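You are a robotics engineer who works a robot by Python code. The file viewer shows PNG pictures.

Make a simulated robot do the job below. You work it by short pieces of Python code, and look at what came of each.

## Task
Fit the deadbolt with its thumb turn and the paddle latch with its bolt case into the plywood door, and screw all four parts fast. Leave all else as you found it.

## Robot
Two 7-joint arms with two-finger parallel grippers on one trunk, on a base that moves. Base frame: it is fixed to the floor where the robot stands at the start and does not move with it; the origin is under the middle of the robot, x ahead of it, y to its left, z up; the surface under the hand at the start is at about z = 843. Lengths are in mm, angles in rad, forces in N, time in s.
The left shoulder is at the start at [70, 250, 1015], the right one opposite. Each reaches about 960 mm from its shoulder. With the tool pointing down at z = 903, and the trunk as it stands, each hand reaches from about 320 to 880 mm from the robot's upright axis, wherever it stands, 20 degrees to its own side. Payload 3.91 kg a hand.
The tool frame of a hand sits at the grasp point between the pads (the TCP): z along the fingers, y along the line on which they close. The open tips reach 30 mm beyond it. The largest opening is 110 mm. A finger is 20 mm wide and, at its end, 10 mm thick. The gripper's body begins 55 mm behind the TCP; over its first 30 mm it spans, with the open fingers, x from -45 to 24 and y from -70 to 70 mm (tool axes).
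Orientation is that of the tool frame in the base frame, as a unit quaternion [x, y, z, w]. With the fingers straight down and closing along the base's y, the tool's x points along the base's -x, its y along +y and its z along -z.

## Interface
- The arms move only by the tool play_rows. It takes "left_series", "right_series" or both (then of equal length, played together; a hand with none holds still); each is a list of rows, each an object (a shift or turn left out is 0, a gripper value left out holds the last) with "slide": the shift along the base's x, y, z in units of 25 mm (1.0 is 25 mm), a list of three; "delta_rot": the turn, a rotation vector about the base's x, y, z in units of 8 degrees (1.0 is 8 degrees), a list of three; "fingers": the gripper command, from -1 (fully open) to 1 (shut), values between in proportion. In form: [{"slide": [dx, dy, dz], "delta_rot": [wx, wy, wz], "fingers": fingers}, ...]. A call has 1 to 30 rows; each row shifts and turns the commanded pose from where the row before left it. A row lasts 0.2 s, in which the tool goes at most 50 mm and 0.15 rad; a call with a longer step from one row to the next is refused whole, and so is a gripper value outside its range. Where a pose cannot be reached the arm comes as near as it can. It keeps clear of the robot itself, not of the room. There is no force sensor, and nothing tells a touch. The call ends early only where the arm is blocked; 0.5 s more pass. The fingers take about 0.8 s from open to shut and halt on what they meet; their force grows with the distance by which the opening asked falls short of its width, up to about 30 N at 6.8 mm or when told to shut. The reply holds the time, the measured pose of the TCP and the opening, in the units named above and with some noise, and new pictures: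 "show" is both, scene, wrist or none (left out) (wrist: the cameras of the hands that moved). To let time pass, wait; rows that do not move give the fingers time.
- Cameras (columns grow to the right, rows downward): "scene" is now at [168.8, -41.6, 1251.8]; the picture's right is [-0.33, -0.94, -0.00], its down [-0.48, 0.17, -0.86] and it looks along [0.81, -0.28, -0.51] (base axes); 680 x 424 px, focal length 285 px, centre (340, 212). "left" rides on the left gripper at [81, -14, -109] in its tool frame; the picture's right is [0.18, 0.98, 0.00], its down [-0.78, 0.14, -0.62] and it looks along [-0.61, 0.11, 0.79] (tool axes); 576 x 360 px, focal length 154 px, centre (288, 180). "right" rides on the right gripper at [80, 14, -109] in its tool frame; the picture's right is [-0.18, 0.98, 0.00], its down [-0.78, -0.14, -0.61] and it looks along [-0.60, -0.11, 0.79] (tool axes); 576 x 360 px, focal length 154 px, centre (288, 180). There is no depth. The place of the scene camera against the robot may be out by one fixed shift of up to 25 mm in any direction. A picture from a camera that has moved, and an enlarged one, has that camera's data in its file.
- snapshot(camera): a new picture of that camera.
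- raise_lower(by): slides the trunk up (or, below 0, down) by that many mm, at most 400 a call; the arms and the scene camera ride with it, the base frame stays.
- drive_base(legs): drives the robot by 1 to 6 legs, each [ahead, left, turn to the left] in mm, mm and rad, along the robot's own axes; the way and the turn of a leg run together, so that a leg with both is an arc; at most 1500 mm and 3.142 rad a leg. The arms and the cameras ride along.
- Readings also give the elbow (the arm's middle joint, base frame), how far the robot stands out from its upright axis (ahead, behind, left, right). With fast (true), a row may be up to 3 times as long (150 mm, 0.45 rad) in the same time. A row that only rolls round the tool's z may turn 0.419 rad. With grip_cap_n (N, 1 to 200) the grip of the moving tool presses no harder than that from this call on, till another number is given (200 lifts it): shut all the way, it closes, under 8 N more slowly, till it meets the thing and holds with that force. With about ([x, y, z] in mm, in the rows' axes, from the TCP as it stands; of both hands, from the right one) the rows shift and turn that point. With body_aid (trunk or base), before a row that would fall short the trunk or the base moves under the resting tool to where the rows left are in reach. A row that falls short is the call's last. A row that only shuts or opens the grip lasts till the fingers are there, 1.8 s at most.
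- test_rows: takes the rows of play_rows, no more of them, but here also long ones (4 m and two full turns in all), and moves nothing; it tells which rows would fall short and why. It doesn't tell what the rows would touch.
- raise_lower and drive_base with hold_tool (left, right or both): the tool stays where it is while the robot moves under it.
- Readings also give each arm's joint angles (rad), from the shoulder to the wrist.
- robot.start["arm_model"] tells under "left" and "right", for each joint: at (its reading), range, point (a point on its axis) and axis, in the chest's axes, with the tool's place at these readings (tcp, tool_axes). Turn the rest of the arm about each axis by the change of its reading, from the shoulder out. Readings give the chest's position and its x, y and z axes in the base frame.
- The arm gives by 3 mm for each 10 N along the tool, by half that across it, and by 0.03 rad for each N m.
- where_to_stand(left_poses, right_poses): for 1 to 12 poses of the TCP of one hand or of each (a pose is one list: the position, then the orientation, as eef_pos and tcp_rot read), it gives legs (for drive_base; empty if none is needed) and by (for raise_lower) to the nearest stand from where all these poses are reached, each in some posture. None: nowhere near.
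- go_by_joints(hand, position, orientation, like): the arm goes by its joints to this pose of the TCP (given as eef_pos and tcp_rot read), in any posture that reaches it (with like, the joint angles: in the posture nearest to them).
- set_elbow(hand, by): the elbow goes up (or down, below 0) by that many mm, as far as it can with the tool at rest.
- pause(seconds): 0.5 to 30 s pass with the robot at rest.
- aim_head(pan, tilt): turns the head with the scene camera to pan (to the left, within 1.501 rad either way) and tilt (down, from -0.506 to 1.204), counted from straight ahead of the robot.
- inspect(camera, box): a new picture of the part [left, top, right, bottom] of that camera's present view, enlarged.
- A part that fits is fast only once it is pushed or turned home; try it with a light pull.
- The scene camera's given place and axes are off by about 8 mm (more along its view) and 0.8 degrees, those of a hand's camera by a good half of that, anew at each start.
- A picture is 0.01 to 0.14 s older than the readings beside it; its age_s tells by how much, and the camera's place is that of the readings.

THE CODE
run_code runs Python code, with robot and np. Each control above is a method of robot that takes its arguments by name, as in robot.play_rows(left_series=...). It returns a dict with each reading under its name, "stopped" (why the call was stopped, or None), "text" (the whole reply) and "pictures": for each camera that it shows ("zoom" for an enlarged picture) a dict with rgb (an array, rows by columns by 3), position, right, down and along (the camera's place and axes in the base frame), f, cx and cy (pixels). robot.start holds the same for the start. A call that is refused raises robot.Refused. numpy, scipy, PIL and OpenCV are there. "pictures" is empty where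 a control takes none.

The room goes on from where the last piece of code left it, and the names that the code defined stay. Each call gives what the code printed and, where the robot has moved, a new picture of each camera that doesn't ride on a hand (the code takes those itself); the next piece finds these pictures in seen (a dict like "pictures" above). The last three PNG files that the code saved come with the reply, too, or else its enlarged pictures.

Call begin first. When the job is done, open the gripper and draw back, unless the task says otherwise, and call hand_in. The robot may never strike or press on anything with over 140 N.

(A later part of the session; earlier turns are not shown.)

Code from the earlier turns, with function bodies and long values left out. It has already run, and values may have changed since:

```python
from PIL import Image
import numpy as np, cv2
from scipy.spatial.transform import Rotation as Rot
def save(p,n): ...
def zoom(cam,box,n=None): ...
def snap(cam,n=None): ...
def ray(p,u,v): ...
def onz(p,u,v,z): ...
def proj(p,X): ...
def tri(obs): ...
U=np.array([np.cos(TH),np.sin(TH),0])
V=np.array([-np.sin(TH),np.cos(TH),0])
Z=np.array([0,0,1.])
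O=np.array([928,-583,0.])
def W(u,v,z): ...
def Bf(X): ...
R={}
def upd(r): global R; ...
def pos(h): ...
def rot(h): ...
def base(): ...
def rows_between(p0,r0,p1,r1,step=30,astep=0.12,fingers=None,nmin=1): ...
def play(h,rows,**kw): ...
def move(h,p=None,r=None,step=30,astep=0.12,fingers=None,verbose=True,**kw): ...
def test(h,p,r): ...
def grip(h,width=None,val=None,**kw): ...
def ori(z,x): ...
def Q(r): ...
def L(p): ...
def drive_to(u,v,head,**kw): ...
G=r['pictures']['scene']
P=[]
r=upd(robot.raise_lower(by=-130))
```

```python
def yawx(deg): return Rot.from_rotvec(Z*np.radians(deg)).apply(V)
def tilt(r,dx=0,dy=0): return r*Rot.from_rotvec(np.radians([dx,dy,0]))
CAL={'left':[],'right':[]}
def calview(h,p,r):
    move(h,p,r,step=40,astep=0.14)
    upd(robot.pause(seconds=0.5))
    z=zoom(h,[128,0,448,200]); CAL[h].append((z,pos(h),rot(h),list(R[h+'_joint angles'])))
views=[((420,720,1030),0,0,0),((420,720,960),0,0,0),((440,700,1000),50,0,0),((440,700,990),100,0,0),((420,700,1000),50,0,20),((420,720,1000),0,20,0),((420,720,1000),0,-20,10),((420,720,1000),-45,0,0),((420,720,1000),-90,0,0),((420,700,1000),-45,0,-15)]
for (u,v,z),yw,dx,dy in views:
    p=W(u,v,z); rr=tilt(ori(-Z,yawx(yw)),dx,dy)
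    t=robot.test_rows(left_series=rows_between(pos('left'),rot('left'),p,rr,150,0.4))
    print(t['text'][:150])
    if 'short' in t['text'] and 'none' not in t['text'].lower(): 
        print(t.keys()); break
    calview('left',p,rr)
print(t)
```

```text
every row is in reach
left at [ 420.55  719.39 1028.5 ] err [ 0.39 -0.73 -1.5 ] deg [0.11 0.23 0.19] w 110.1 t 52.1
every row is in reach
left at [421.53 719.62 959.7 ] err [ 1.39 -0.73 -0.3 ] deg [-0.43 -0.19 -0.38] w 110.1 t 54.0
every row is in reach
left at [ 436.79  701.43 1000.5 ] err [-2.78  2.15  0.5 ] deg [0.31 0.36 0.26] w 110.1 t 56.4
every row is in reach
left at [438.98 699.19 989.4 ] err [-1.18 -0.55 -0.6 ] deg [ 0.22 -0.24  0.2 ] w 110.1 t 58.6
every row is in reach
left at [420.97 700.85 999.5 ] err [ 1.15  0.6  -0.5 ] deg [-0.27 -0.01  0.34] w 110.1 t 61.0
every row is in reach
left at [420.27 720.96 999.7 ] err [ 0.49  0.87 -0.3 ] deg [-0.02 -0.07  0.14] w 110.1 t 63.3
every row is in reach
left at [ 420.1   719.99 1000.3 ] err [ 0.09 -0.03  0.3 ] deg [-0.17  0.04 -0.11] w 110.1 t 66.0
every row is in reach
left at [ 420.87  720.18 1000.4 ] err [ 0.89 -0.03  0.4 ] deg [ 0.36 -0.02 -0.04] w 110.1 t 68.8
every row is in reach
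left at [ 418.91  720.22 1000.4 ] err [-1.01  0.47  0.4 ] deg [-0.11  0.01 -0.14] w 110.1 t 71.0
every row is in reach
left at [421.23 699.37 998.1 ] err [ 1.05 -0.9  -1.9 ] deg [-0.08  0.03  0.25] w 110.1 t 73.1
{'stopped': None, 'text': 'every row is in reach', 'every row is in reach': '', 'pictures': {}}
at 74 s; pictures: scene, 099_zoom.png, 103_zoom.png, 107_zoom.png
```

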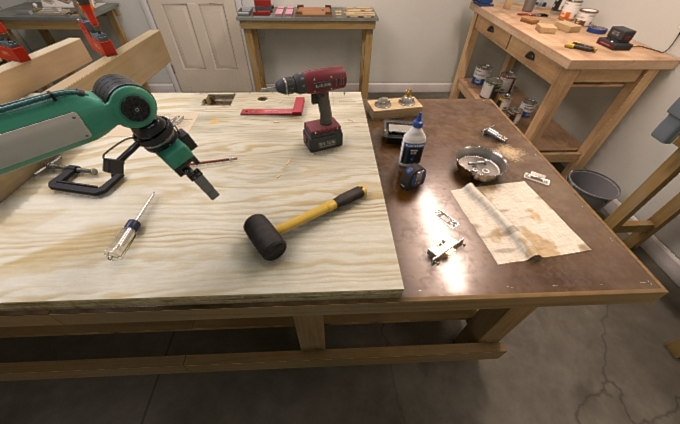

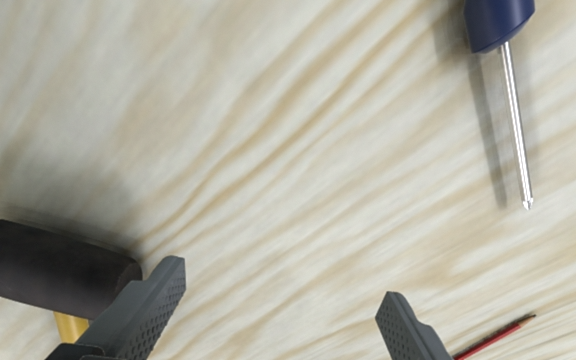

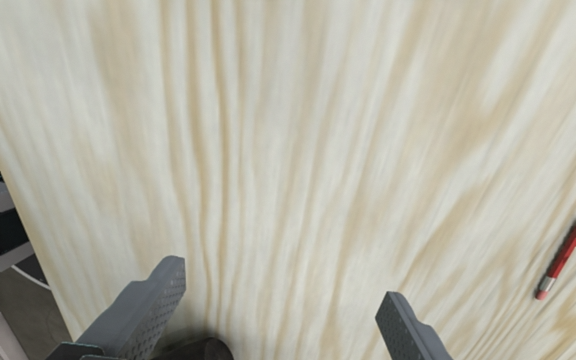

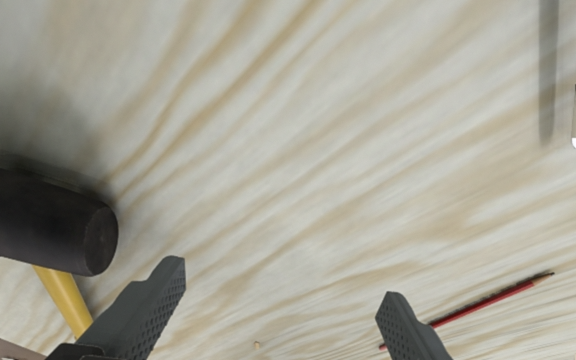

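```python
def camR(p): return np.column_stack([p['right'],p['down'],p['along']])
for z,p,r,j in CAL['left']:
    print(r.inv().apply(z['position']-p), np.degrees((r.inv()*Rot.from_matrix(camR(z))).as_rotvec()))
def ortho(p,u0,u1,v0,v1,z,res=0.5,mask=None,img=None):
    us=np.arange(u0,u1,res);vs=np.arange(v1,v0,-res)
    uu,vv=np.meshgrid(us,vs)
    X=O+uu[...,None]*U+vv[...,None]*V+Z*z
    q=X-p['position']; d=q@p['along']
    mx=(p['cx']+p['f']*(q@p['right'])/d-0.5).astype(np.float32); my=(p['cy']+p['f']*(q@p['down'])/d-0.5).astype(np.float32)
    mx[d<=0]=-10
    return cv2.remap(p['rgb'] if img is None else img,mx,my,cv2.INTER_CUBIC)
ims=[ortho(z,200,640,480,920,885,1.0) for z,_,_,_ in CAL['left']]
Image.fromarray(np.vstack([np.hstack(ims[:3]),np.hstack(ims[3:6]),np.hstack(ims[6:9])])).save('a.png')
```

```text
[  80.69  -14.35 -108.27] [-31.6  -26.3   76.61]
[  81.28  -14.92 -110.91] [-31.53 -26.21  76.7 ]
[  79.72  -14.69 -109.24] [-31.59 -26.35  76.63]
[  80.28  -13.1  -108.2 ] [-31.48 -26.54  76.62]
[  81.04  -15.54 -108.45] [-31.7  -26.38  76.48]
[  80.    -14.12 -109.21] [-31.62 -26.46  76.68]
[  78.9   -15.37 -108.23] [-31.55 -26.33  76.62]
[  79.91  -15.64 -108.04] [-31.7  -26.27  76.62]
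[  80.03  -14.05 -108.81] [-31.49 -26.48  76.62]
[  80.42  -15.04 -109.87] [-31.69 -26.34  76.51]
at 74 s; pictures: a.png
```

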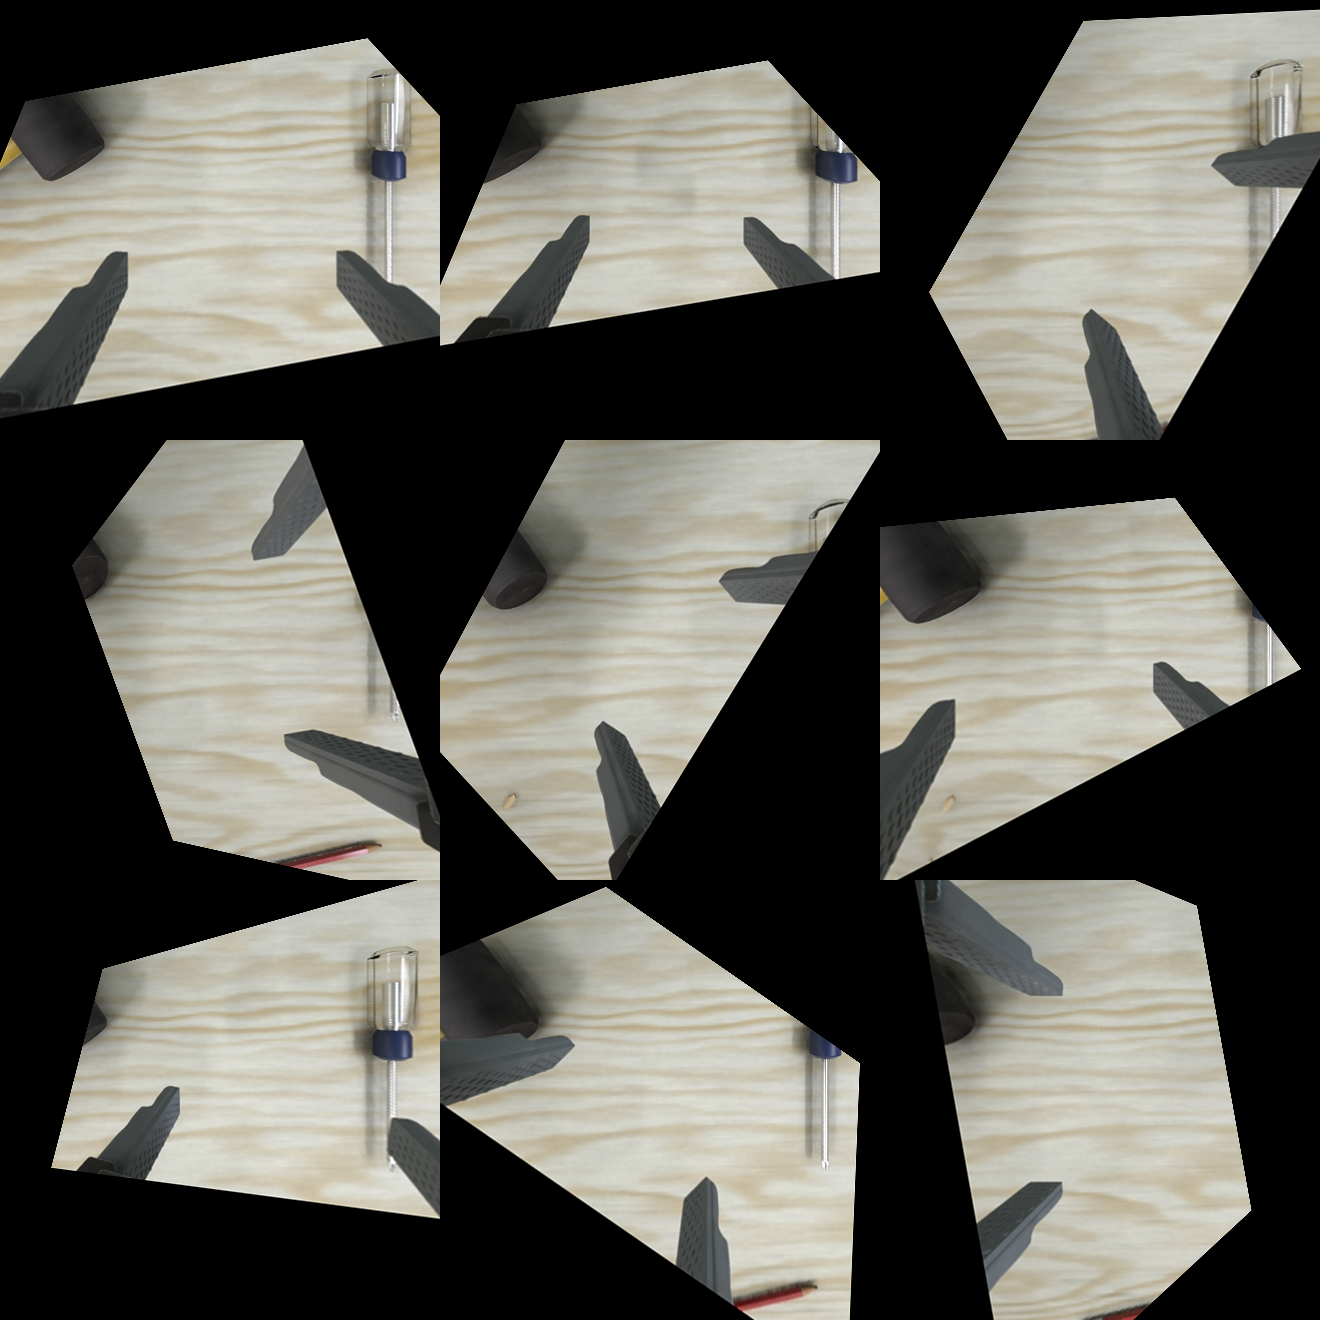

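```python
from scipy.optimize import least_squares
def corr(p,c):
    Rc=camR(p); uu,_,vt=np.linalg.svd(Rc); Rc=uu@vt
    q=dict(p); q['position']=np.array(p['position'])+Rc@c[:3]
    Rn=Rc@Rot.from_rotvec(np.radians(c[3:6])).as_matrix()
    q['right'],q['down'],q['along']=Rn.T
    return q
def feat(im):
    f=im.astype(np.float32)+1
    good=(im.min(axis=2)>70)&(f[...,0]>=f[...,2]*0.97)&(f[...,0]<f[...,2]*1.75)&(im.mean(axis=2)>125)
    good=cv2.erode(good.astype(np.uint8),np.ones((15,15),np.uint8))>0
    g=np.log(f[...,2])*2-np.log(f[...,0])*1.3
    m=good.astype(np.float32)
    b=lambda s: cv2.GaussianBlur(g*m,(0,0),s)/(cv2.GaussianBlur(m,(0,0),s)+1e-4)
    return ((b(1.5)-b(10))*m).astype(np.float32),good
def matches(pics,box,z,res=0.5,hw=50,sr=24,thr=0.8,stride=45):
    u0,u1,v0,v1=box; F=[feat(ortho(p,*box,z,res)) for p in pics]; out=[]
    Hh,Ww=F[0][0].shape
    for i in range(len(pics)):
        for j in range(i+1,len(pics)):
            for y in range(hw+sr,Hh-hw-sr,stride):
                for x in range(hw+sr,Ww-hw-sr,stride):
                    if F[i][1][y-hw:y+hw+1,x-hw:x+hw+1].mean()<0.995 or F[j][1][y-hw:y+hw+1,x-hw:x+hw+1].mean()<0.995: continue
                    m=cv2.matchTemplate(F[j][0][y-hw-sr:y+hw+sr+1,x-hw-sr:x+hw+sr+1],F[i][0][y-hw:y+hw+1,x-hw:x+hw+1],cv2.TM_CCOEFF_NORMED)
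                    _,mx,_,(a,b)=cv2.minMaxLoc(m)
                    if mx<thr or min(a,b)<1 or max(a,b)>2*sr-1: continue
                    Hs=np.array([[m[b,a+1]-2*m[b,a]+m[b,a-1],(m[b+1,a+1]-m[b+1,a-1]-m[b-1,a+1]+m[b-1,a-1])/4],[0,m[b+1,a]-2*m[b,a]+m[b-1,a]]]);Hs[1,0]=Hs[0,1]
                    if np.linalg.det(Hs)<=0: continue
                    d=-np.linalg.solve(Hs,[(m[b,a+1]-m[b,a-1])/2,(m[b+1,a]-m[b-1,a])/2])
                    if np.abs(d).max()>1.5: continue
                    Xi=W(u0+x*res,v1-y*res,z);Xj=W(u0+(x+a-sr+d[0])*res,v1-(y+b-sr+d[1])*res,z)
                    out.append((i,j,*proj(pics[i],Xi),*proj(pics[j],Xj)))
    return np.array(out)
def onplane(p,uv,pl,cen):
    d=p['along']+np.outer((uv[:,0]-p['cx'])/p['f'],p['right'])+np.outer((uv[:,1]-p['cy'])/p['f'],p['down'])
    n=Z-U*pl[1]/1000-V*pl[2]/1000; X0=W(cen[0],cen[1],pl[0])
    return p['position']+d*(((X0-p['position'])@n)/(d@n))[:,None]
def calib(pics,box,c0=np.zeros(6),z0=885,sr=24,pertilt=False):
    cen=((box[0]+box[1])/2,(box[2]+box[3])/2)
    M=matches([corr(p,c0) for p in pics],box,z0,sr=sr)
    def res(x):
        P=[corr(p,x[:6]) for p in pics];Xa=np.zeros((len(M),3));Xb=Xa.copy()
        pl=x[6:9] if pertilt else [x[6],0,0]
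        for k,p in enumerate(P):
            s=M[:,0]==k; Xa[s]=onplane(p,M[s,2:4],pl,cen)
            s=M[:,1]==k; Xb[s]=onplane(p,M[s,4:6],pl,cen)
        d=Xa-Xb; return np.r_[d@U*0.5,d@V]
    s=least_squares(res,np.r_[c0,z0,0,0][:9 if pertilt else 7],loss='soft_l1',f_scale=0.2)
    e=res(s.x); print(len(M),'x',s.x,'med u,v',np.median(np.abs(e[:len(M)]))*2,np.median(np.abs(e[len(M):])))
    return s.x
pics=[z for z,_,_,_ in CAL['left']]
x=calib(pics,(240,600,520,900))
x=calib(pics,(240,600,520,900),x[:6],x[6],sr=10)
x2=calib(pics,(240,600,520,900),x[:6],x[6],sr=6,pertilt=True)
```

```text
1807 x [ -0.45  -1.71   2.47   0.18   0.31  -0.24 883.95] med u,v 0.5233898601727149 0.37832718878294286
1697 x [ -0.44  -1.58   2.41   0.21   0.29  -0.2  883.85] med u,v 0.5410375320862897 0.3924485472416862
1763 x [ -0.45  -1.69   2.42   0.19   0.29  -0.19 883.79  -0.48  -2.28] med u,v 0.5353220124966106 0.38591564939693573
at 74 s; pictures: none, as the robot has not moved
```

```python
box=(240,600,520,900);cen=(420,710)
M=matches([corr(p,x[:6]) for p in pics],box,x[6],sr=8)
def res2(y,sp=0.7,sa=0.1):
    P=[corr(corr(p,y[:6]),y[8+6*k:14+6*k]) for k,p in enumerate(pics)]
    for p in P: p['f']=p['f']*(1+y[7]/1000)
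    Xa=np.zeros((len(M),3));Xb=Xa.copy();pl=[y[6],0,0]
    for k,p in enumerate(P):
        s=M[:,0]==k; Xa[s]=onplane(p,M[s,2:4],pl,cen)
        s=M[:,1]==k; Xb[s]=onplane(p,M[s,4:6],pl,cen)
    d=Xa-Xb; pr=y[8:].reshape(-1,6)/np.array([sp]*3+[sa]*3)*0.2
    return np.r_[d@U*0.5,d@V,pr.ravel()]
s=least_squares(res2,np.r_[x,0,np.zeros(60)],loss='soft_l1',f_scale=0.3)
e=res2(s.x);print(s.x[:8],np.median(np.abs(e[:len(M)]))*2,np.median(np.abs(e[len(M):2*len(M)])))
print(s.x[8:].reshape(-1,6))
for k,(z,p,r,j) in enumerate(CAL['left']):
    q=corr(corr(z,s.x[:6]),s.x[8+6*k:14+6*k])
    print(r.inv().apply(q['position']-p), np.degrees((r.inv()*Rot.from_matrix(camR(q))).as_rotvec()))
```

```text
[  2.52  -0.19  34.79   0.25   0.07  -0.03 916.41   0.06] 0.09732399376066064 0.015055047023299576
[[-0.38 -2.83  7.47 -0.05 -0.03  0.06]
 [-0.55  7.49 -4.71 -0.08 -0.08 -0.08]
 [-0.35 -3.26 -0.62  0.04  0.01 -0.01]
 [ 0.82  1.24 -2.32 -0.    0.13  0.05]
 [ 2.54 -0.01  0.76 -0.   -0.02 -0.  ]
 [-1.24  1.52  1.53 -0.    0.05  0.  ]
 [ 0.73  0.84  1.49 -0.03  0.01 -0.04]
 [ 1.24  0.66  0.87  0.01 -0.   -0.01]
 [-0.07 -2.62 -0.75  0.09  0.04  0.  ]
 [-2.46 -2.27 -1.95  0.02 -0.09  0.02]]
[ 57.86  -8.   -73.08] [-31.47 -26.13  76.66]
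[ 57.76  -8.65 -91.63] [-31.35 -26.12  76.62]
[ 62.08  -9.27 -80.19] [-31.39 -26.09  76.6 ]
[ 60.35  -6.2  -83.26] [-31.41 -26.21  76.62]
[ 60.54  -6.63 -80.36] [-31.51 -26.18  76.47]
[ 57.14  -8.72 -81.43] [-31.49 -26.2   76.64]
[ 57.02  -8.09 -80.02] [-31.4  -26.13  76.56]
[ 58.61  -7.87 -80.24] [-31.52 -26.05  76.6 ]
[ 62.01  -8.38 -80.25] [-31.27 -26.17  76.61]
[ 62.42 -11.66 -82.51] [-31.45 -26.17  76.56]
at 74 s; pictures: none, as the robot has not moved
```

```python
def projN(p,X):
    q=X-p['position'];d=q@p['along']
    return np.c_[p['cx']+p['f']*(q@p['right'])/d,p['cy']+p['f']*(q@p['down'])/d]
def ba(pics,M,x0,cen,sp=0.5,sa=0.08,w=1.0):
    n=len(pics)
    def rs(y):
        P=[corr(corr(p,y[:6]),y[7+6*k:13+6*k]) for k,p in enumerate(pics)]
        Xa=np.zeros((len(M),3));Xb=Xa.copy();pl=[y[6],0,0];D=np.zeros(len(M))
        for k,p in enumerate(P):
            s=M[:,0]==k; Xa[s]=onplane(p,M[s,2:4],pl,cen); D[s]+=np.linalg.norm(Xa[s]-p['position'],axis=1)
            s=M[:,1]==k; Xb[s]=onplane(p,M[s,4:6],pl,cen); D[s]+=np.linalg.norm(Xb[s]-p['position'],axis=1)
        d=(Xa-Xb)/D[:,None]*500; e=np.r_[d@U*0.4,d@V]/0.15
        e=np.sign(e)*np.sqrt(2*(np.sqrt(1+e*e)-1))*0.3
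        return np.r_[e,(y[7:].reshape(-1,6)/np.array([sp]*3+[sa]*3)).ravel()]
    s=least_squares(rs,np.r_[x0[:7],np.zeros(6*n)]); e=rs(s.x)
    print('x',s.x[:7],'med',np.median(np.abs(e[:2*len(M)]))/0.3*0.15,'sd',np.sqrt(np.diag(np.linalg.inv(s.jac.T@s.jac)))[:7])
    return s.x
y=ba(pics,M,x,cen); print(y[7:].reshape(-1,6))
for k,(z,p,r,j) in enumerate(CAL['left']):
    q=corr(corr(z,y[:6]),y[7+6*k:13+6*k])
    print(r.inv().apply(q['position']-p), np.degrees((r.inv()*Rot.from_matrix(camR(q))).as_rotvec()))
```

```text
x [  0.25  -1.37   4.81   0.25   0.1   -0.05 886.17] med 0.03355890952086321 sd [0.35 0.6  1.33 0.05 0.12 0.15 1.47]
[[-0.1  -0.05 -0.04 -0.03 -0.03  0.05]
 [-0.42  0.21  0.65 -0.02 -0.04 -0.06]
 [ 0.16 -0.52  0.36  0.03  0.02 -0.01]
 [-0.4   0.58 -0.43 -0.05  0.05  0.02]
 [ 0.72  0.14  0.13 -0.02  0.02  0.  ]
 [-0.06 -0.33 -0.    0.03  0.02 -0.02]
 [-0.02  0.12 -0.97 -0.01  0.   -0.03]
 [ 0.4   0.71  0.18 -0.04  0.01  0.  ]
 [-0.08 -0.57 -0.06  0.07  0.01 -0.01]
 [-0.2  -0.29  0.2   0.04 -0.06  0.04]]
[  78.92  -13.87 -103.63] [-31.46 -26.09  76.63]
[  78.86  -14.64 -105.88] [-31.34 -26.01  76.61]
[  78.12  -13.97 -104.  ] [-31.42 -26.07  76.58]
[  78.21  -12.89 -104.27] [-31.4  -26.28  76.58]
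[  79.17  -14.2  -103.81] [-31.57 -26.13  76.43]
[  78.43  -13.64 -104.38] [-31.45 -26.18  76.61]
[  77.59  -14.9  -104.44] [-31.39 -26.09  76.55]
[  77.51  -14.52 -103.7 ] [-31.58 -26.04  76.57]
[  78.69  -13.65 -103.87] [-31.28 -26.17  76.58]
[  78.68  -14.66 -104.91] [-31.47 -26.1   76.53]
at 74 s; pictures: none, as the robot has not moved
```

```python
CMD={}
def hand_home(): pass
move('left',W(430,720,1030),ori(-Z,V))
f1=zoom('left',[180,120,276,180]); f2=zoom('left',[310,140,406,200])
grip('left',width=20); upd(robot.pause(seconds=0.5))
f3=zoom('left',[240,125,336,185],'c.png'); save(f1,'a.png'); save(f2,'b.png'); print(R['left_width'])
print({k:v for k,v in f3.items() if k!='rgb'})
```

```text
left at [ 428.88  720.7  1031.7 ] err [-0.92  0.95  1.7 ] deg [ 0.07 -0.09 -0.06] w 110.1 t 75.3
left width 19.8
19.8
{'position': array([1521.5,   98.2, 1139.8]), 'right': array([ 1.  , -0.06,  0.  ]), 'down': array([-0.05, -0.78,  0.62]), 'along': array([-0.04, -0.62, -0.79]), 'f': 922.1, 'cx': 288.0, 'cy': 330.0, 'age_s': 0.022}
at 77 s; pictures: scene, c.png, a.png, b.png
```

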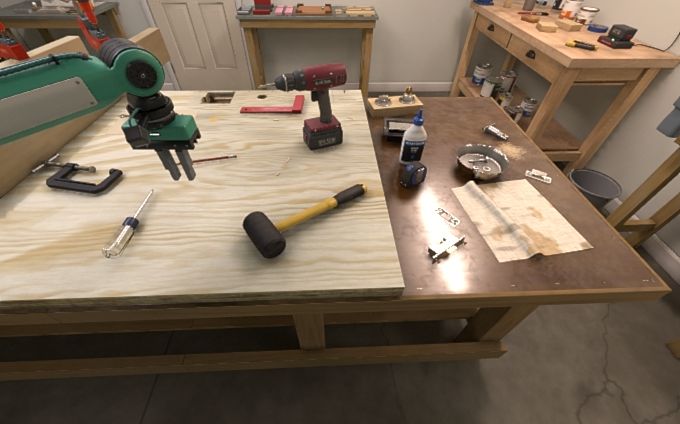

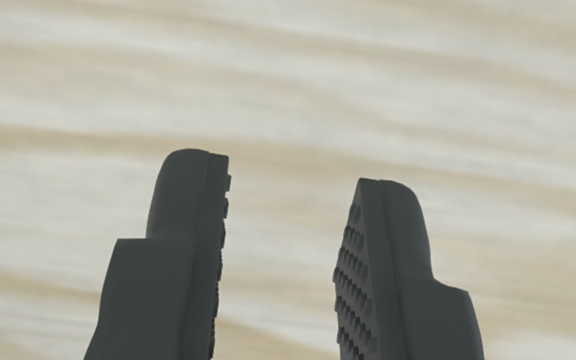

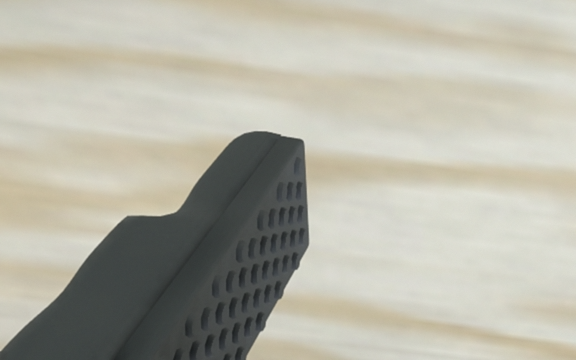

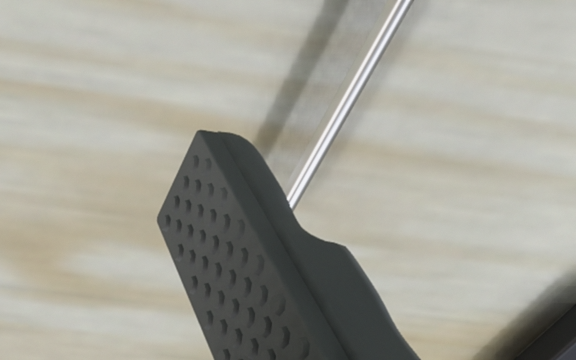

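```python
def mount_from(h):
    T=np.mean([r.inv().apply(z['position']-p) for z,p,r,j in CAL[h]],axis=0)
    Rm=Rot.from_quat([ (r.inv()*Rot.from_matrix(camR(z))).as_quat() for z,p,r,j in CAL[h]]).mean()
    return T,Rm
MG={'left':mount_from('left')}; CC={'left':y[:6].copy()}
def tcam(h,p,c=None):
    q=dict(p); q['position']=MG[h][0]; q['right'],q['down'],q['along']=MG[h][1].as_matrix().T
    return corr(q,CC[h] if c is None else c)
def onax(p,u,v,ax,val):
    o,d=ray(p,u,v); return o+d*(val-o[ax])/d[ax]
for c in (np.zeros(6),x[:6],y[:6]):
    print('c',c)
    def two(pa,a,pb,b,sh):
        A_=tcam('left',pa,c);B_=tcam('left',pb,c);B_['position']=B_['position']+np.array([0,sh,0]); return tri([(A_,*a),(B_,*b)])
    print(two(f1,(303,139),f3,(229,155),-45.15)); print(two(f2,(197,130),f3,(359,178),45.15)); print(two(f2,(156,220),f3,(333,276),45.15))
    print(onax(tcam('left',f1,c),309,244,1,-56),onax(tcam('left',f1,c),303,139,1,-56),onax(tcam('left',f2,c),197,130,1,56),onax(tcam('left',f2,c),156,220,1,56))
```

```text
c [0. 0. 0. 0. 0. 0.]
(array([ 10.04, -56.8 ,  26.11]), [0.03, 0.03])
(array([ 9.43, 55.25, 26.66]), [0.01, 0.01])
(array([-9.51, 54.86, 25.48]), [0.21, 0.21])
[ -7.73 -56.    23.77] [ 11.34 -56.    23.53] [ 8.66 56.   28.11] [-10.81  56.    27.81]
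c [-0.44 -1.58  2.41  0.21  0.29 -0.2 ]
(array([ 10.12, -56.61,  29.34]), [0.14, 0.14])
(array([10.02, 55.39, 29.59]), [0.09, 0.09])
(array([-8.9 , 55.11, 28.48]), [0.31, 0.31])
[ -8.37 -56.    27.97] [ 11.02 -56.    27.29] [ 9.49 56.   30.81] [-9.78 56.   30.37]
c [ 0.25 -1.37  4.81  0.25  0.1  -0.05]
(array([  8.8 , -56.07,  31.07]), [0.07, 0.07])
(array([ 8.34, 55.96, 31.57]), [0.02, 0.02])
(array([-10.6 ,  55.61,  30.47]), [0.25, 0.25])
[-10.63 -56.    31.25] [  8.85 -56.    30.81] [ 8.33 56.   31.65] [-10.89  56.    31.37]
at 77 s; pictures: none, as the robot has not moved
```

```python
CC['left']=0.45*y[:6]+0.55*x[:6]
EST={}
def sync(*hs):
    for h in hs or ('left','right'): EST[h]=[pos(h),rot(h),1]
def cp(h): return EST[h][0].copy()
def cr(h): return EST[h][1]
def apply_rows(h,rows):
    p,r,n=EST[h]
    for w in rows:
        p=p+np.array(w.get('slide',[0,0,0]))*25; r=Rot.from_rotvec(np.array(w.get('delta_rot',[0,0,0]))*np.radians(8))*r
    EST[h]=[p,r,n]
def BV(d): return np.array([d@U,d@V,d[2]])
def after(h,res,contact,verbose=True):
    p,r,n=EST[h]; e=pos(h)-p; a=(rot(h)*r.inv()).as_rotvec()
    if verbose: print(h,'cmd',Bf(p),'meas-cmd',BV(e),'deg',BV(np.degrees(a)),'w',R[h+'_width'],'t',R['t'])
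    if res['stopped'] or (not contact and (np.linalg.norm(e)>4 or np.linalg.norm(a)>0.02)):
        print('  resync',h,BV(e),np.degrees(a)); sync(h)
    elif not contact:
        k=1/min(n+1,5); EST[h]=[p+k*e,Rot.from_rotvec(k*a)*r,n+1]
def run(h,rows,contact=False,verbose=True,**kw):
    res=play(h,rows,**kw); apply_rows(h,rows); after(h,res,contact,verbose); return res
def move(h,p=None,r=None,step=30,astep=0.12,fingers=None,verbose=True,contact=False,check=True,**kw):
    p=cp(h) if p is None else np.array(p,float); r=cr(h) if r is None else r
    if check and (np.linalg.norm(p-cp(h))>25 or (r*cr(h).inv()).magnitude()>0.1):
        t=robot.test_rows(**{h+'_series':rows_between(cp(h),cr(h),p,r,60,0.2)})
        if not t['text'].startswith('every row'): raise RuntimeError(t['text'])
    return run(h,rows_between(cp(h),cr(h),p,r,step,astep,fingers),contact,verbose,**kw)
def test(h,p,r):
    t=robot.test_rows(**{h+'_series':rows_between(cp(h),cr(h),p,r,60,0.2)}); print(t['text']); return t
def rel(h,du=0,dv=0,dz=0,**kw): return move(h,cp(h)+U*du+V*dv+Z*dz,**kw)
def elb(h): print(h,'joints',R[h+'_joint angles'],'elbow',Bf(R[h+'_elbow']))
sync()
move('left',W(560,900,1130),ori(-Z,V),fingers=-1); elb('left')
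move('right',W(150,850,1130),ori(-Z,yawx(30))); elb('right')
move('right',W(400,720,1030),ori(-Z,yawx(30))); elb('right')
```

```text
left cmd [ 560.  900. 1130.] meas-cmd [-1.17  1.06 -0.7 ] deg [ 0.11 -0.23 -0.22] w 109.6 t 79.1
left joints [1.798, 1.443, -1.419, 2.063, 1.78, -1.888, 0.675] elbow [ 763.37 1189.34 1199.9 ]
right cmd [ 150.  850. 1130.] meas-cmd [-0.64  2.85  1.6 ] deg [ 0.05  0.11 -0.15] w 110.1 t 83.7
right joints [2.049, 0.243, -1.751, 1.763, -1.127, 1.436, -2.238] elbow [-213.57  926.59 1368.4 ]
Traceback (most recent call last):
  File "code22", line 36, in <module>
    move('right',W(400,720,1030),ori(-Z,yawx(30))); elb('right')
    ~~~~^^^^^^^^^^^^^^^^^^^^^^^^^^^^^^^^^^^^^^^^^^
  File "code22", line 27, in move
    if not t['text'].startswith('every row'): raise RuntimeError(t['text'])
                                              ^^^^^^^^^^^^^^^^^^^^^^^^^^^^^
RuntimeError: right hand would fall short: row 6 (row 6: joint 2 at its end (1 is at the shoulder); short by 37.0 mm and 0.0 rad; no clear posture reaches the last pose from here; it does with the base 71.0 mm ahead and 71.0 to the left; it does with the tool turned by [-0.244, -0.454, 0.0] rad about the base axes; with body_aid the robot looks for a place from which the rows are in reach)
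at 84 s; pictures: scene
```

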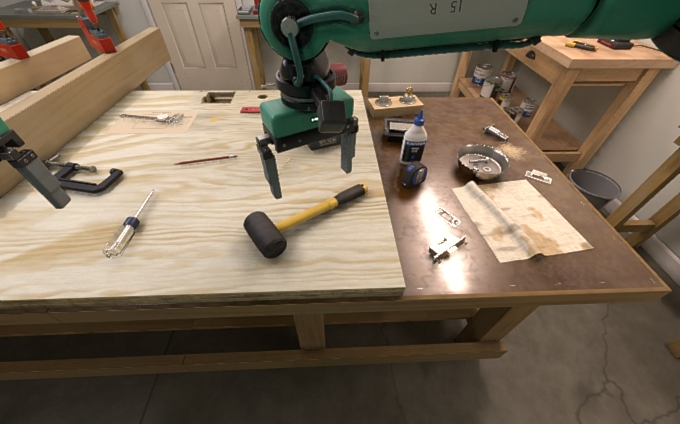

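```python
r=drive_to(200,1290,-np.pi/2+0.35); sync()
def calview(h,p,r):
    move(h,p,r,step=40,astep=0.14)
    z=zoom(h,[128,0,448,200]); CAL[h].append((z,pos(h),rot(h),list(R[h+'_joint angles'])))
print(Bf(pos('left')),Bf(R['left_elbow']))
views=[((420,720,1060),30,0,0),((420,740,960),30,0,0),((420,740,1000),80,0,0),((420,740,990),130,0,0),((420,740,1000),80,0,20),((420,740,1000),30,20,0),((420,740,1000),30,-20,10),((420,740,1000),-15,0,0),((420,740,1000),-60,0,0),((420,740,1000),-15,0,-15),((420,740,1000),30,0,-20)]
for (u,v,z),yw,dx,dy in views:
    try: calview('right',W(u,v,z),tilt(ori(-Z,yawx(yw)),dx,dy))
    except RuntimeError as e: print(str(e)[:120])
elb('right')
```

```text
base [ 200.04 1290.64    0.  ] -1.214
[ 767.55 1039.34 1129.4 ] [ 851.68 1383.81 1205.4 ]
right cmd [ 420.  720. 1060.] meas-cmd [ 2.59 -0.94 -0.5 ] deg [-0.11  0.05 -0.15] w 110.1 t 87.3
right cmd [420. 740. 960.] meas-cmd [-0.27 -0.84 -1.5 ] deg [-0.11  0.05 -0.15] w 110.1 t 88.9
right cmd [ 420.  740. 1000.] meas-cmd [0.92 0.17 1.9 ] deg [-0.01  0.23  0.1 ] w 110.1 t 91.4
right hand would fall short: row 1, 2, 3, 4, 5 (row 1: joint 7 at its end (1 is at the shoulder); short by 1.0 mm and 0.
right cmd [ 420.  740. 1000.] meas-cmd [-0.72  0.18 -0.3 ] deg [ 0.07 -0.11  0.18] w 110.1 t 92.5
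right cmd [ 420.  740. 1000.] meas-cmd [-0.72  1.    0.3 ] deg [-0.04 -0.03 -0.14] w 110.1 t 94.4
right cmd [ 420.  740. 1000.] meas-cmd [0.2  1.02 0.1 ] deg [0.2  0.13 0.03] w 110.1 t 96.1
right cmd [ 420.  740. 1000.] meas-cmd [-0.27 -0.02  0.3 ] deg [ 0.    0.   -0.07] w 110.1 t 97.9
right cmd [ 420.  740. 1000.] meas-cmd [ 0.05 -0.04 -0.1 ] deg [ 0.    0.   -0.04] w 110.1 t 99.6
right cmd [ 420.  740. 1000.] meas-cmd [-0.29 -0.33  0.4 ] deg [-0.33 -0.17  0.45] w 110.1 t 101.2
right cmd [ 420.  740. 1000.] meas-cmd [0.34 0.44 2.4 ] deg [-0.12  0.09  0.41] w 110.1 t 102.8
right joints [1.897, 0.26, -1.97, 1.765, -1.676, 1.119, -1.778] elbow [  37.92  757.53 1304.2 ]
at 103 s; pictures: scene, 147_zoom.png, 150_zoom.png, 153_zoom.png
```

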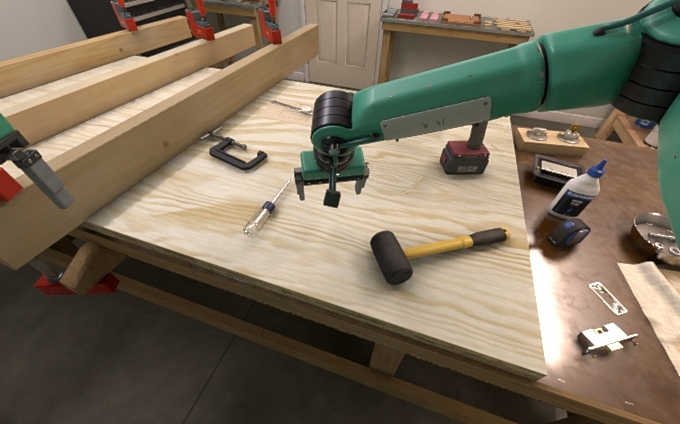

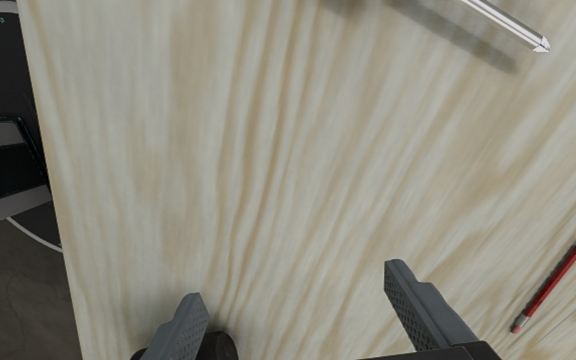

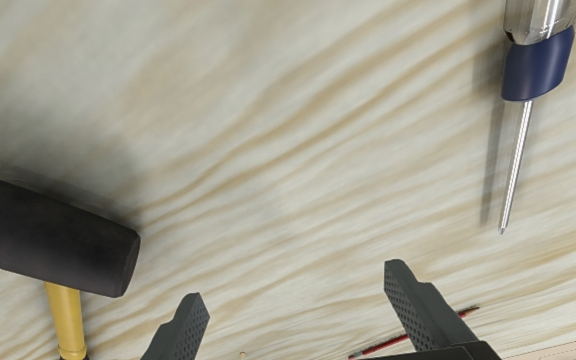

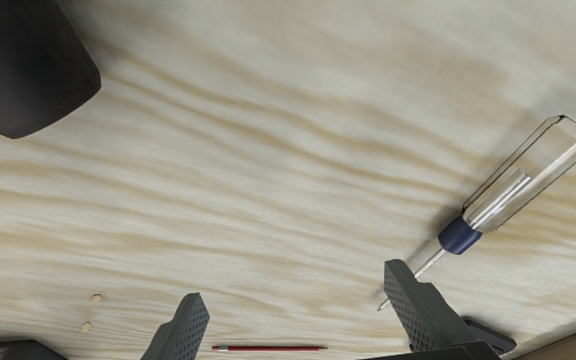

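```python
picsR=[z for z,_,_,_ in CAL['right']]
xr=calib(picsR,(240,600,520,900)); M2=matches([corr(p,xr[:6]) for p in picsR],box,xr[6],sr=10)
yr=ba(picsR,M2,xr,cen)
MG['right']=mount_from('right'); print(MG['right'][0])
move('right',W(420,740,1020),ori(-Z,yawx(30)))
g1=zoom('right',[180,140,276,200],'a.png'); g2=zoom('right',[310,120,406,180],'b.png')
grip('right',width=20); upd(robot.pause(seconds=0.5))
g3=zoom('right',[245,125,341,185],'c.png'); print(R['right_width'])
```

```text
1509 x [ -2.49  -1.2   -7.71  -0.17  -0.02   0.69 886.99] med u,v 0.6739329151202762 0.6323505533473355
x [ -2.42  -0.11 -10.17   0.02   0.02   0.35 885.25] med 0.02925310992406001 sd [0.38 0.55 1.26 0.05 0.1  0.12 1.15]
[  80.28   14.95 -108.74]
right cmd [ 420.  740. 1020.] meas-cmd [0.47 0.78 0.4 ] deg [ 0.15  0.06 -0.08] w 110.1 t 103.8
right width 19.7
19.7
at 105 s; pictures: scene, a.png, b.png, c.png
```

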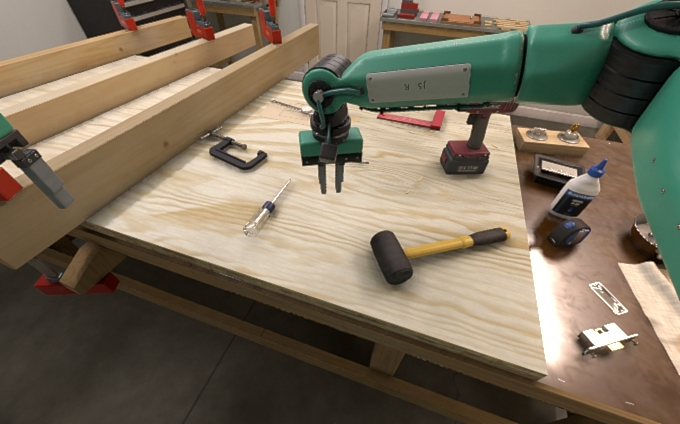

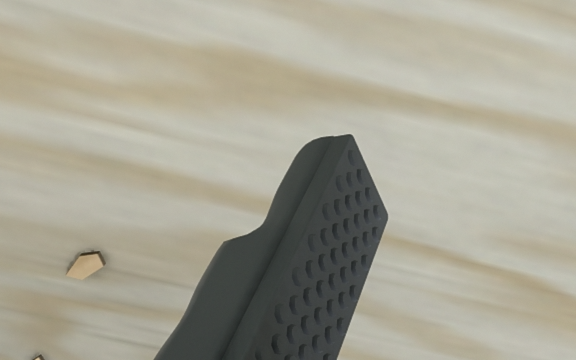

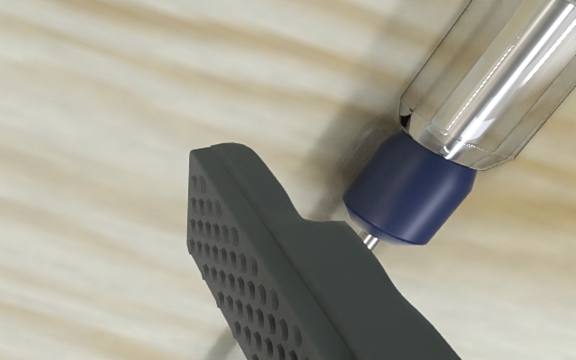

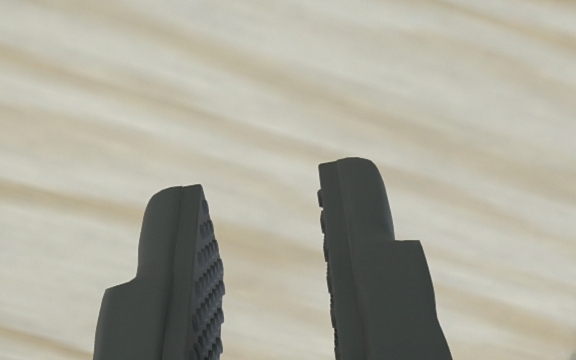

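```python
def fingers_fit(h,c0,sd,obs):
    # obs: (pic,u,v,sx,sy,halfwidth)
    def rs(c):
        e=[]
        for p,u,v,sx,sy,hw in obs:
            e+=list((proj(tcam(h,p,c[:6]),[sx*c[6],sy*(hw+c[7]),29.9])-[u,v])/1.0)
        return np.r_[e,(c[:6]-c0)/sd,(c[6]-9.5)/0.5,(c[7]-0.8)/0.5]
    s=least_squares(rs,np.r_[c0,9.5,0.8]); print(h,s.x,s.fun); return s.x[:6]
sd=np.array([.6,.8,1.5,.06,.12,.15])
CC['right']=fingers_fit('right',yr[:6],sd,[(g1,352,134,1,-1,55.05),(g1,388,219,-1,-1,55.05),(g2,190,151,1,1,55.05),(g2,187,249,-1,1,55.05),(g3,202,184,1,-1,9.85),(g3,319,164,1,1,9.85)])
CC['left']=fingers_fit('left',y[:6],sd,[(f1,303,139,1,-1,55.05),(f1,309,244,-1,-1,55.05),(f2,197,130,1,1,55.05),(f2,156,220,-1,1,55.05),(f3,229,155,1,-1,9.9),(f3,359,178,1,1,9.9)])
def wcam(h,p,fuse=True):
    # world camera, corrected; mean of the given place and that of the tracked pose
    q=corr(p,CC[h]); t=tcam(h,p)
    q['tool']=t; q['hp']=(cp(h),cr(h))
    if fuse:
        Pp=cp(h)+cr(h).apply(t['position']); Rr=cr(h)*Rot.from_matrix(camR(t)); Rq=Rot.from_matrix(camR(q))
        if np.linalg.norm(Pp-q['position'])<3.5:
            q['position']=0.35*Pp+0.65*q['position']
    return q
def hz(h,box,n=None): return wcam(h,zoom(h,box,n))
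def hs(h,n=None): return wcam(h,snap(h,n))
def hzat(h,X,k=4,n=None):
    p=wcam(h,dict(LAST[h]),False) if False else None
    t=tcam(h,dict(f=153.7,cx=288,cy=180)); uv=proj(t,cr(h).inv().apply(np.array(X)-cp(h)))
    w,hh=576/k,360/k; l=np.clip(uv[0]-w/2,0,576-w); tp=np.clip(uv[1]-hh/2,0,360-hh)
    return hz(h,[round(l),round(tp),round(l)+round(w),round(tp)+round(hh)],n)
move('right',W(300,780,1100),ori(-Z,yawx(0)),fingers=-1)
r=drive_to(100,1300,-np.pi/2); sync()
move('right',W(-120,780,1000),ori(-Z,yawx(0))); elb('right')
c1=hs('right','a.png'); c2=hzat('right',W(-120,790,855),4,'b.png')
```

```text
right [ -2.78  -0.94 -10.15   0.04   0.02   0.3    9.86   0.73] [-0.5   0.02  1.15 -0.47  0.34 -0.11  0.1  -0.32 -0.69  0.06 -0.49  0.53
 -0.6  -1.03  0.01  0.31  0.02 -0.32  0.72 -0.14]
left [ 0.48 -1.35  3.26  0.26  0.13 -0.1   9.65  0.88] [ 0.4  -0.11 -0.55  0.07  0.58 -0.01 -0.23 -0.28  0.04  0.96 -0.18 -0.66
  0.38  0.02 -1.04  0.03  0.22 -0.29  0.3   0.17]
right cmd [ 300.  780. 1100.] meas-cmd [0.32 0.35 0.5 ] deg [-0.12 -0.34  0.27] w 110.0 t 106.9
base [  99.99 1299.41    0.  ] -1.57
right cmd [-120.  780. 1000.] meas-cmd [ 0.33 -0.3   0.1 ] deg [ 0.43 -0.19  0.1 ] w 110.0 t 111.0
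right joints [1.944, 0.831, -2.023, 2.009, -1.407, 1.312, -2.042] elbow [-435.39  963.42 1282.  ]
at 111 s; pictures: scene, a.png, b.png
```

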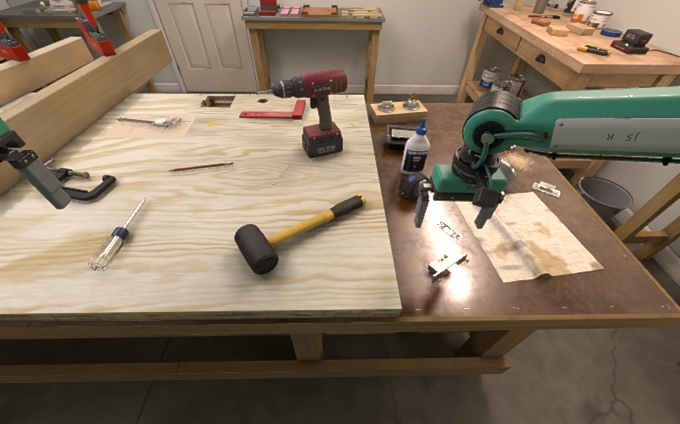

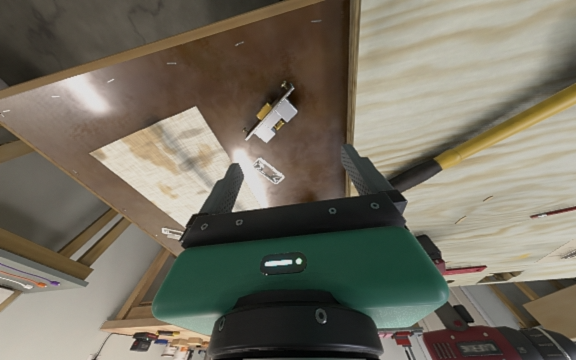

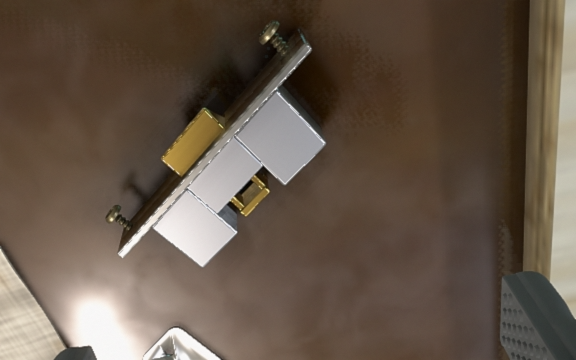

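```python
a=Bf(onz(c2,310,48,868));b=Bf(onz(c2,122,257,868)); print(a,b,np.linalg.norm(a-b),np.degrees(np.arctan2(a[1]-b[1],a[0]-b[0])))
ang=np.degrees(np.arctan2(a[1]-b[1],a[0]-b[0])); mid=(a+b)/2
move('right',W(mid[0],mid[1],935),ori(-Z,yawx(ang)))
c3=hzat('right',W(mid[0],mid[1]-5,858),4,'a.png')
move('right',W(mid[0],mid[1],950)-yawx(ang)*110,ori(-Z,yawx(ang)))
c4=hzat('right',W(mid[0],mid[1]-5,858),4,'b.png'); elb('right')
```

```text
[-103.4   837.53  868.  ] [-194.04  775.82  868.  ] 109.65910404784401 34.2519629756215
right cmd [-148.72  806.68  935.  ] meas-cmd [1.3  0.62 0.6 ] deg [0.   0.   0.28] w 110.0 t 112.5
right cmd [-86.81 715.75 950.  ] meas-cmd [ 0.03  1.48 -1.4 ] deg [-0.   -0.    0.02] w 110.0 t 114.4
right joints [1.796, 0.672, -2.002, 1.782, -1.456, 1.251, -2.686] elbow [-382.69  913.83 1253.2 ]
at 114 s; pictures: scene, a.png, b.png
```

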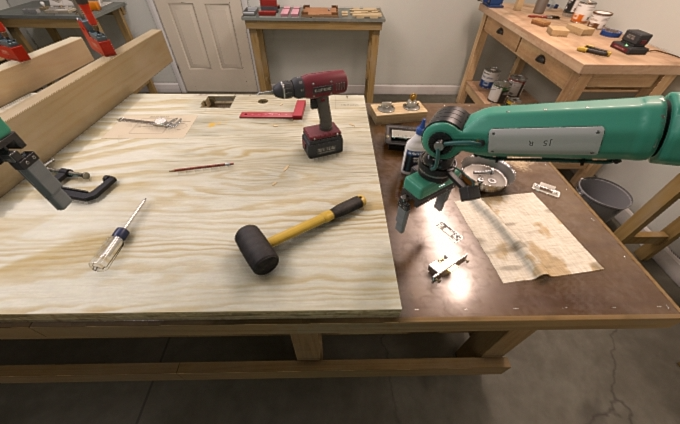

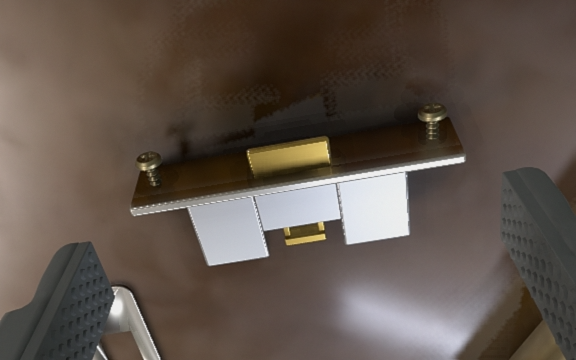

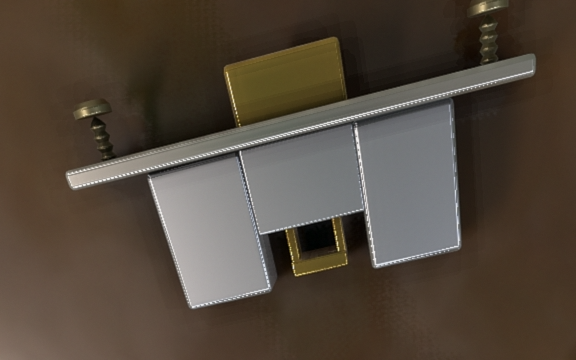

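```python
def T3(*obs):
    X,e=tri(list(obs)); print(Bf(X),e); return X
pL=T3((c3,132,216),(c4,72,190),(c2,122,257)); pR=T3((c3,465,162),(c4,535,76),(c2,311,49))
bL=T3((c3,208,266),(c4,191,308),(c2,202,267)); bR=T3((c3,410,235),(c4,461,248),(c2,325,143))
sL=T3((c3,148,159),(c4,91,106),(c2,113,213)); sR=T3((c3,432,110),(c4,489,3),(c2,269,33))
lo=T3((c3,447,117),(c2,299,29))
print(np.linalg.norm(pL-pR),np.linalg.norm(bL-bR),np.linalg.norm(sL-sR),np.linalg.norm((bL+bR)/2-(pL+pR)/2))
```

```text
[-191.91  777.35  874.51] [0.56, 0.31, 0.82]
[-103.15  837.04  874.13] [0.87, 0.38, 0.88]
[-161.93  764.74  868.32] [0.61, 0.16, 0.71]
[-102.59  804.93  868.22] [0.67, 0.32, 0.74]
[-192.97  793.14  864.5 ] [0.28, 0.32, 0.55]
[-117.13  844.02  864.02] [0.74, 0.48, 0.35]
[-106.49  841.19  850.01] [0.91, 0.91]
106.96206630378367 71.66916535258542 91.3335614811925 27.74277083675558
at 114 s; pictures: none, as the robot has not moved
```

```python
cm=(pL+pR)/2; cdir=(pR-pL); cdir[2]=0; cdir/=np.linalg.norm(cdir); cn=np.cross(Z,cdir)
print(Bf(cm),BV(cdir),BV(cn))
move('right',cm+Z*110,ori(-Z,yawx(0)))
rr=tilt(ori(-Z,cdir),0,-30)
print(BV(rr.apply([0,0,1])),BV(rr.apply(MG['right'][0])))
test('right',cm+Z*70+cdir*20,rr)
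```

```text
[-147.53  807.2   874.32] [0.83 0.56 0.  ] [-0.56  0.83  0.  ]
right cmd [-147.53  807.2   984.32] meas-cmd [ 0.03 -0.43  0.18] deg [-0.25  0.05 -0.06] w 110.0 t 115.9
[-0.41 -0.28 -0.87] [111.15  56.73  54.03]
every row is in reach
at 116 s; pictures: scene
```

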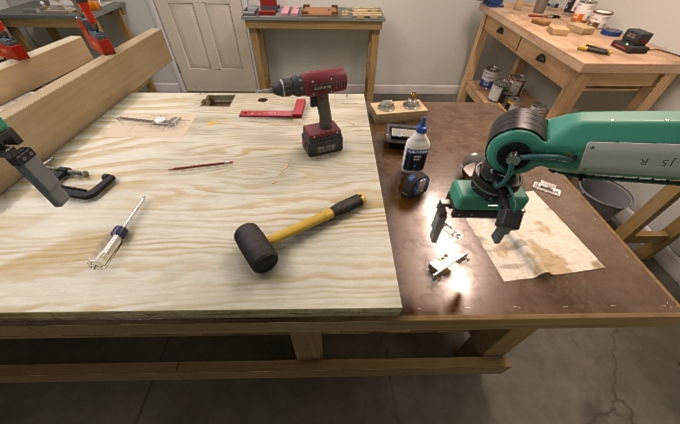

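```python
move('right',cm+Z*55+cdir*45-cn*5,tilt(ori(-Z,cdir),0,-35))
c5=hzat('right',cm-Z*12,5,'a.png'); hs('right','b.png'); elb('right')
```

```text
right cmd [-107.4   828.16  929.32] meas-cmd [-1.22 -1.07 -0.32] deg [-0.03 -0.02  0.01] w 110.0 t 118.3
right joints [1.81, 0.564, -2.14, 2.231, -1.976, 1.642, -0.463] elbow [-346.94  893.13 1256.1 ]
at 118 s; pictures: scene, a.png, b.png
```

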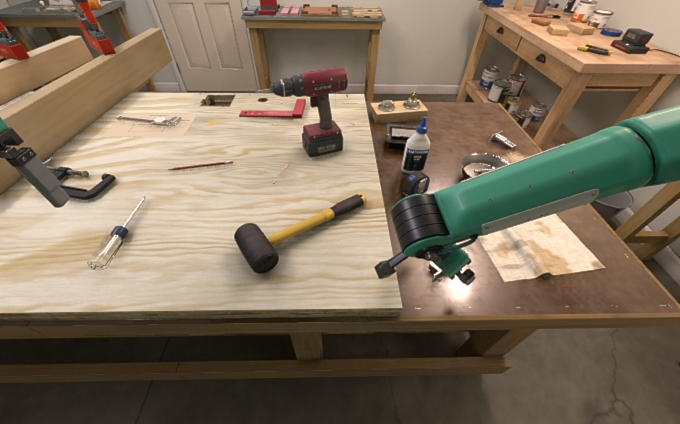

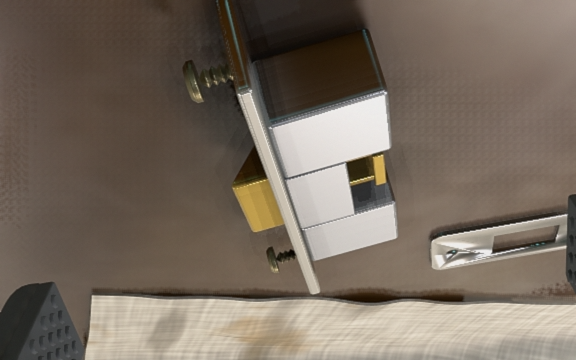

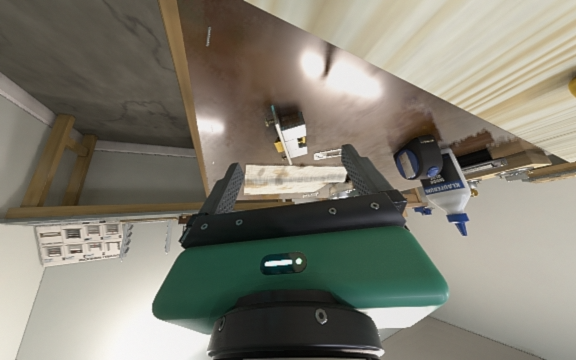

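```python
def fitmodel(obs,model,pose0,dims0,dsd=None,sp=0.4,px=1.5,verbose=True):
    # obs: list of (pic,{name:(u,v)}); model(dims)->{name:xyz}; pose0=(p,Rot)
    n=len(obs);nd=len(dims0);dims0=np.array(dims0,float);dsd=np.full(nd,5.) if dsd is None else np.array(dsd,float)
    def rs(x):
        p=pose0[0]+x[:3];r=Rot.from_rotvec(np.radians(x[3:6]))*pose0[1];m=model(x[6:6+nd]);e=[]
        for k,(pic,d) in enumerate(obs):
            sh=x[6+nd+3*k:9+nd+3*k]
            for nm,uv in d.items(): e+=list((proj(pic,p+r.apply(m[nm])-sh)-uv)/px)
        return np.r_[e,(x[6:6+nd]-dims0)/dsd,x[6+nd:]/sp]
    s=least_squares(rs,np.r_[np.zeros(6),dims0,np.zeros(3*n)],loss='soft_l1');x=s.x
    p=pose0[0]+x[:3];r=Rot.from_rotvec(np.radians(x[3:6]))*pose0[1]
    if verbose:
        print('pos',Bf(p),'axes',[BV(a).round(3).tolist() for a in r.as_matrix().T],'dims',x[6:6+nd],'rms px',np.sqrt(np.mean(s.fun[:-nd-3*n or None]**2))*px,'shifts',x[6+nd:].round(1))
    return p,r,x[6:6+nd]
def case_model(d):
    Lp,Hp,t,Lb,Db,Hb=d;m={}
    for sn,s in(('L',-1),('R',1)):
        for zn,zz in(('t',1),('b',-1)):
            m['p'+zn+'b'+sn]=[s*Lp,0,zz*Hp];m['p'+zn+'f'+sn]=[s*Lp,t,zz*Hp]
            m['b'+zn+'b'+sn]=[s*Lb,-Db,zz*Hb];m['b'+zn+'f'+sn]=[s*Lb,0,zz*Hb]
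    return m
obs=[(c5,dict(btbR=(388,90),bbbR=(367,28),btfR=(270,122),bbfR=(253,62),btbL=(397,238),btfL=(311,261),ptbR=(249,90),ptfR=(236,92),ptbL=(320,292))),
(c4,dict(btbL=(191,308),btbR=(461,248),btfL=(149,176),btfR=(452,99),ptbL=(72,190),ptbR=(535,76),ptfL=(66,172),ptfR=(534,53))),
(c3,dict(btbL=(208,266),btbR=(410,235),ptbL=(132,216),ptbR=(465,162),pbfR=(447,117),pbfL=(139,170))),
(c2,dict(btbR=(325,143),btbL=(202,267),btfR=(279,89),btfL=(154,227),ptbR=(311,49),ptbL=(122,257)))]
casep,caser,cased=fitmodel(obs,case_model,(cm-Z*12,Rot.from_matrix(np.column_stack([cdir,cn,Z]))),[53,13,3,35,28,9])
m=case_model(cased)
for k in('pbbL','pbbR','bbbL','bbbR'): print(k,Bf(casep+caser.apply(m[k])))
```

```text
pos [-148.12  808.01  861.05] axes [[0.828, 0.56, -0.004], [-0.557, 0.825, 0.096], [0.057, -0.078, 0.995]] dims [53.73 12.3   3.46 36.15 27.45  8.61] rms px 1.3972785295631112 shifts [ 0.  -0.8  0.1 -0.1  0.1 -0.1  0.3  1.1 -0.1 -0.1 -0.1  0.1]
pbbL [-193.33  778.87  849.  ]
pbbR [-104.32  839.06  848.61]
bbbL [-163.27  765.79  849.97]
bbbR [-103.37  806.29  849.71]
at 118 s; pictures: none, as the robot has not moved
```

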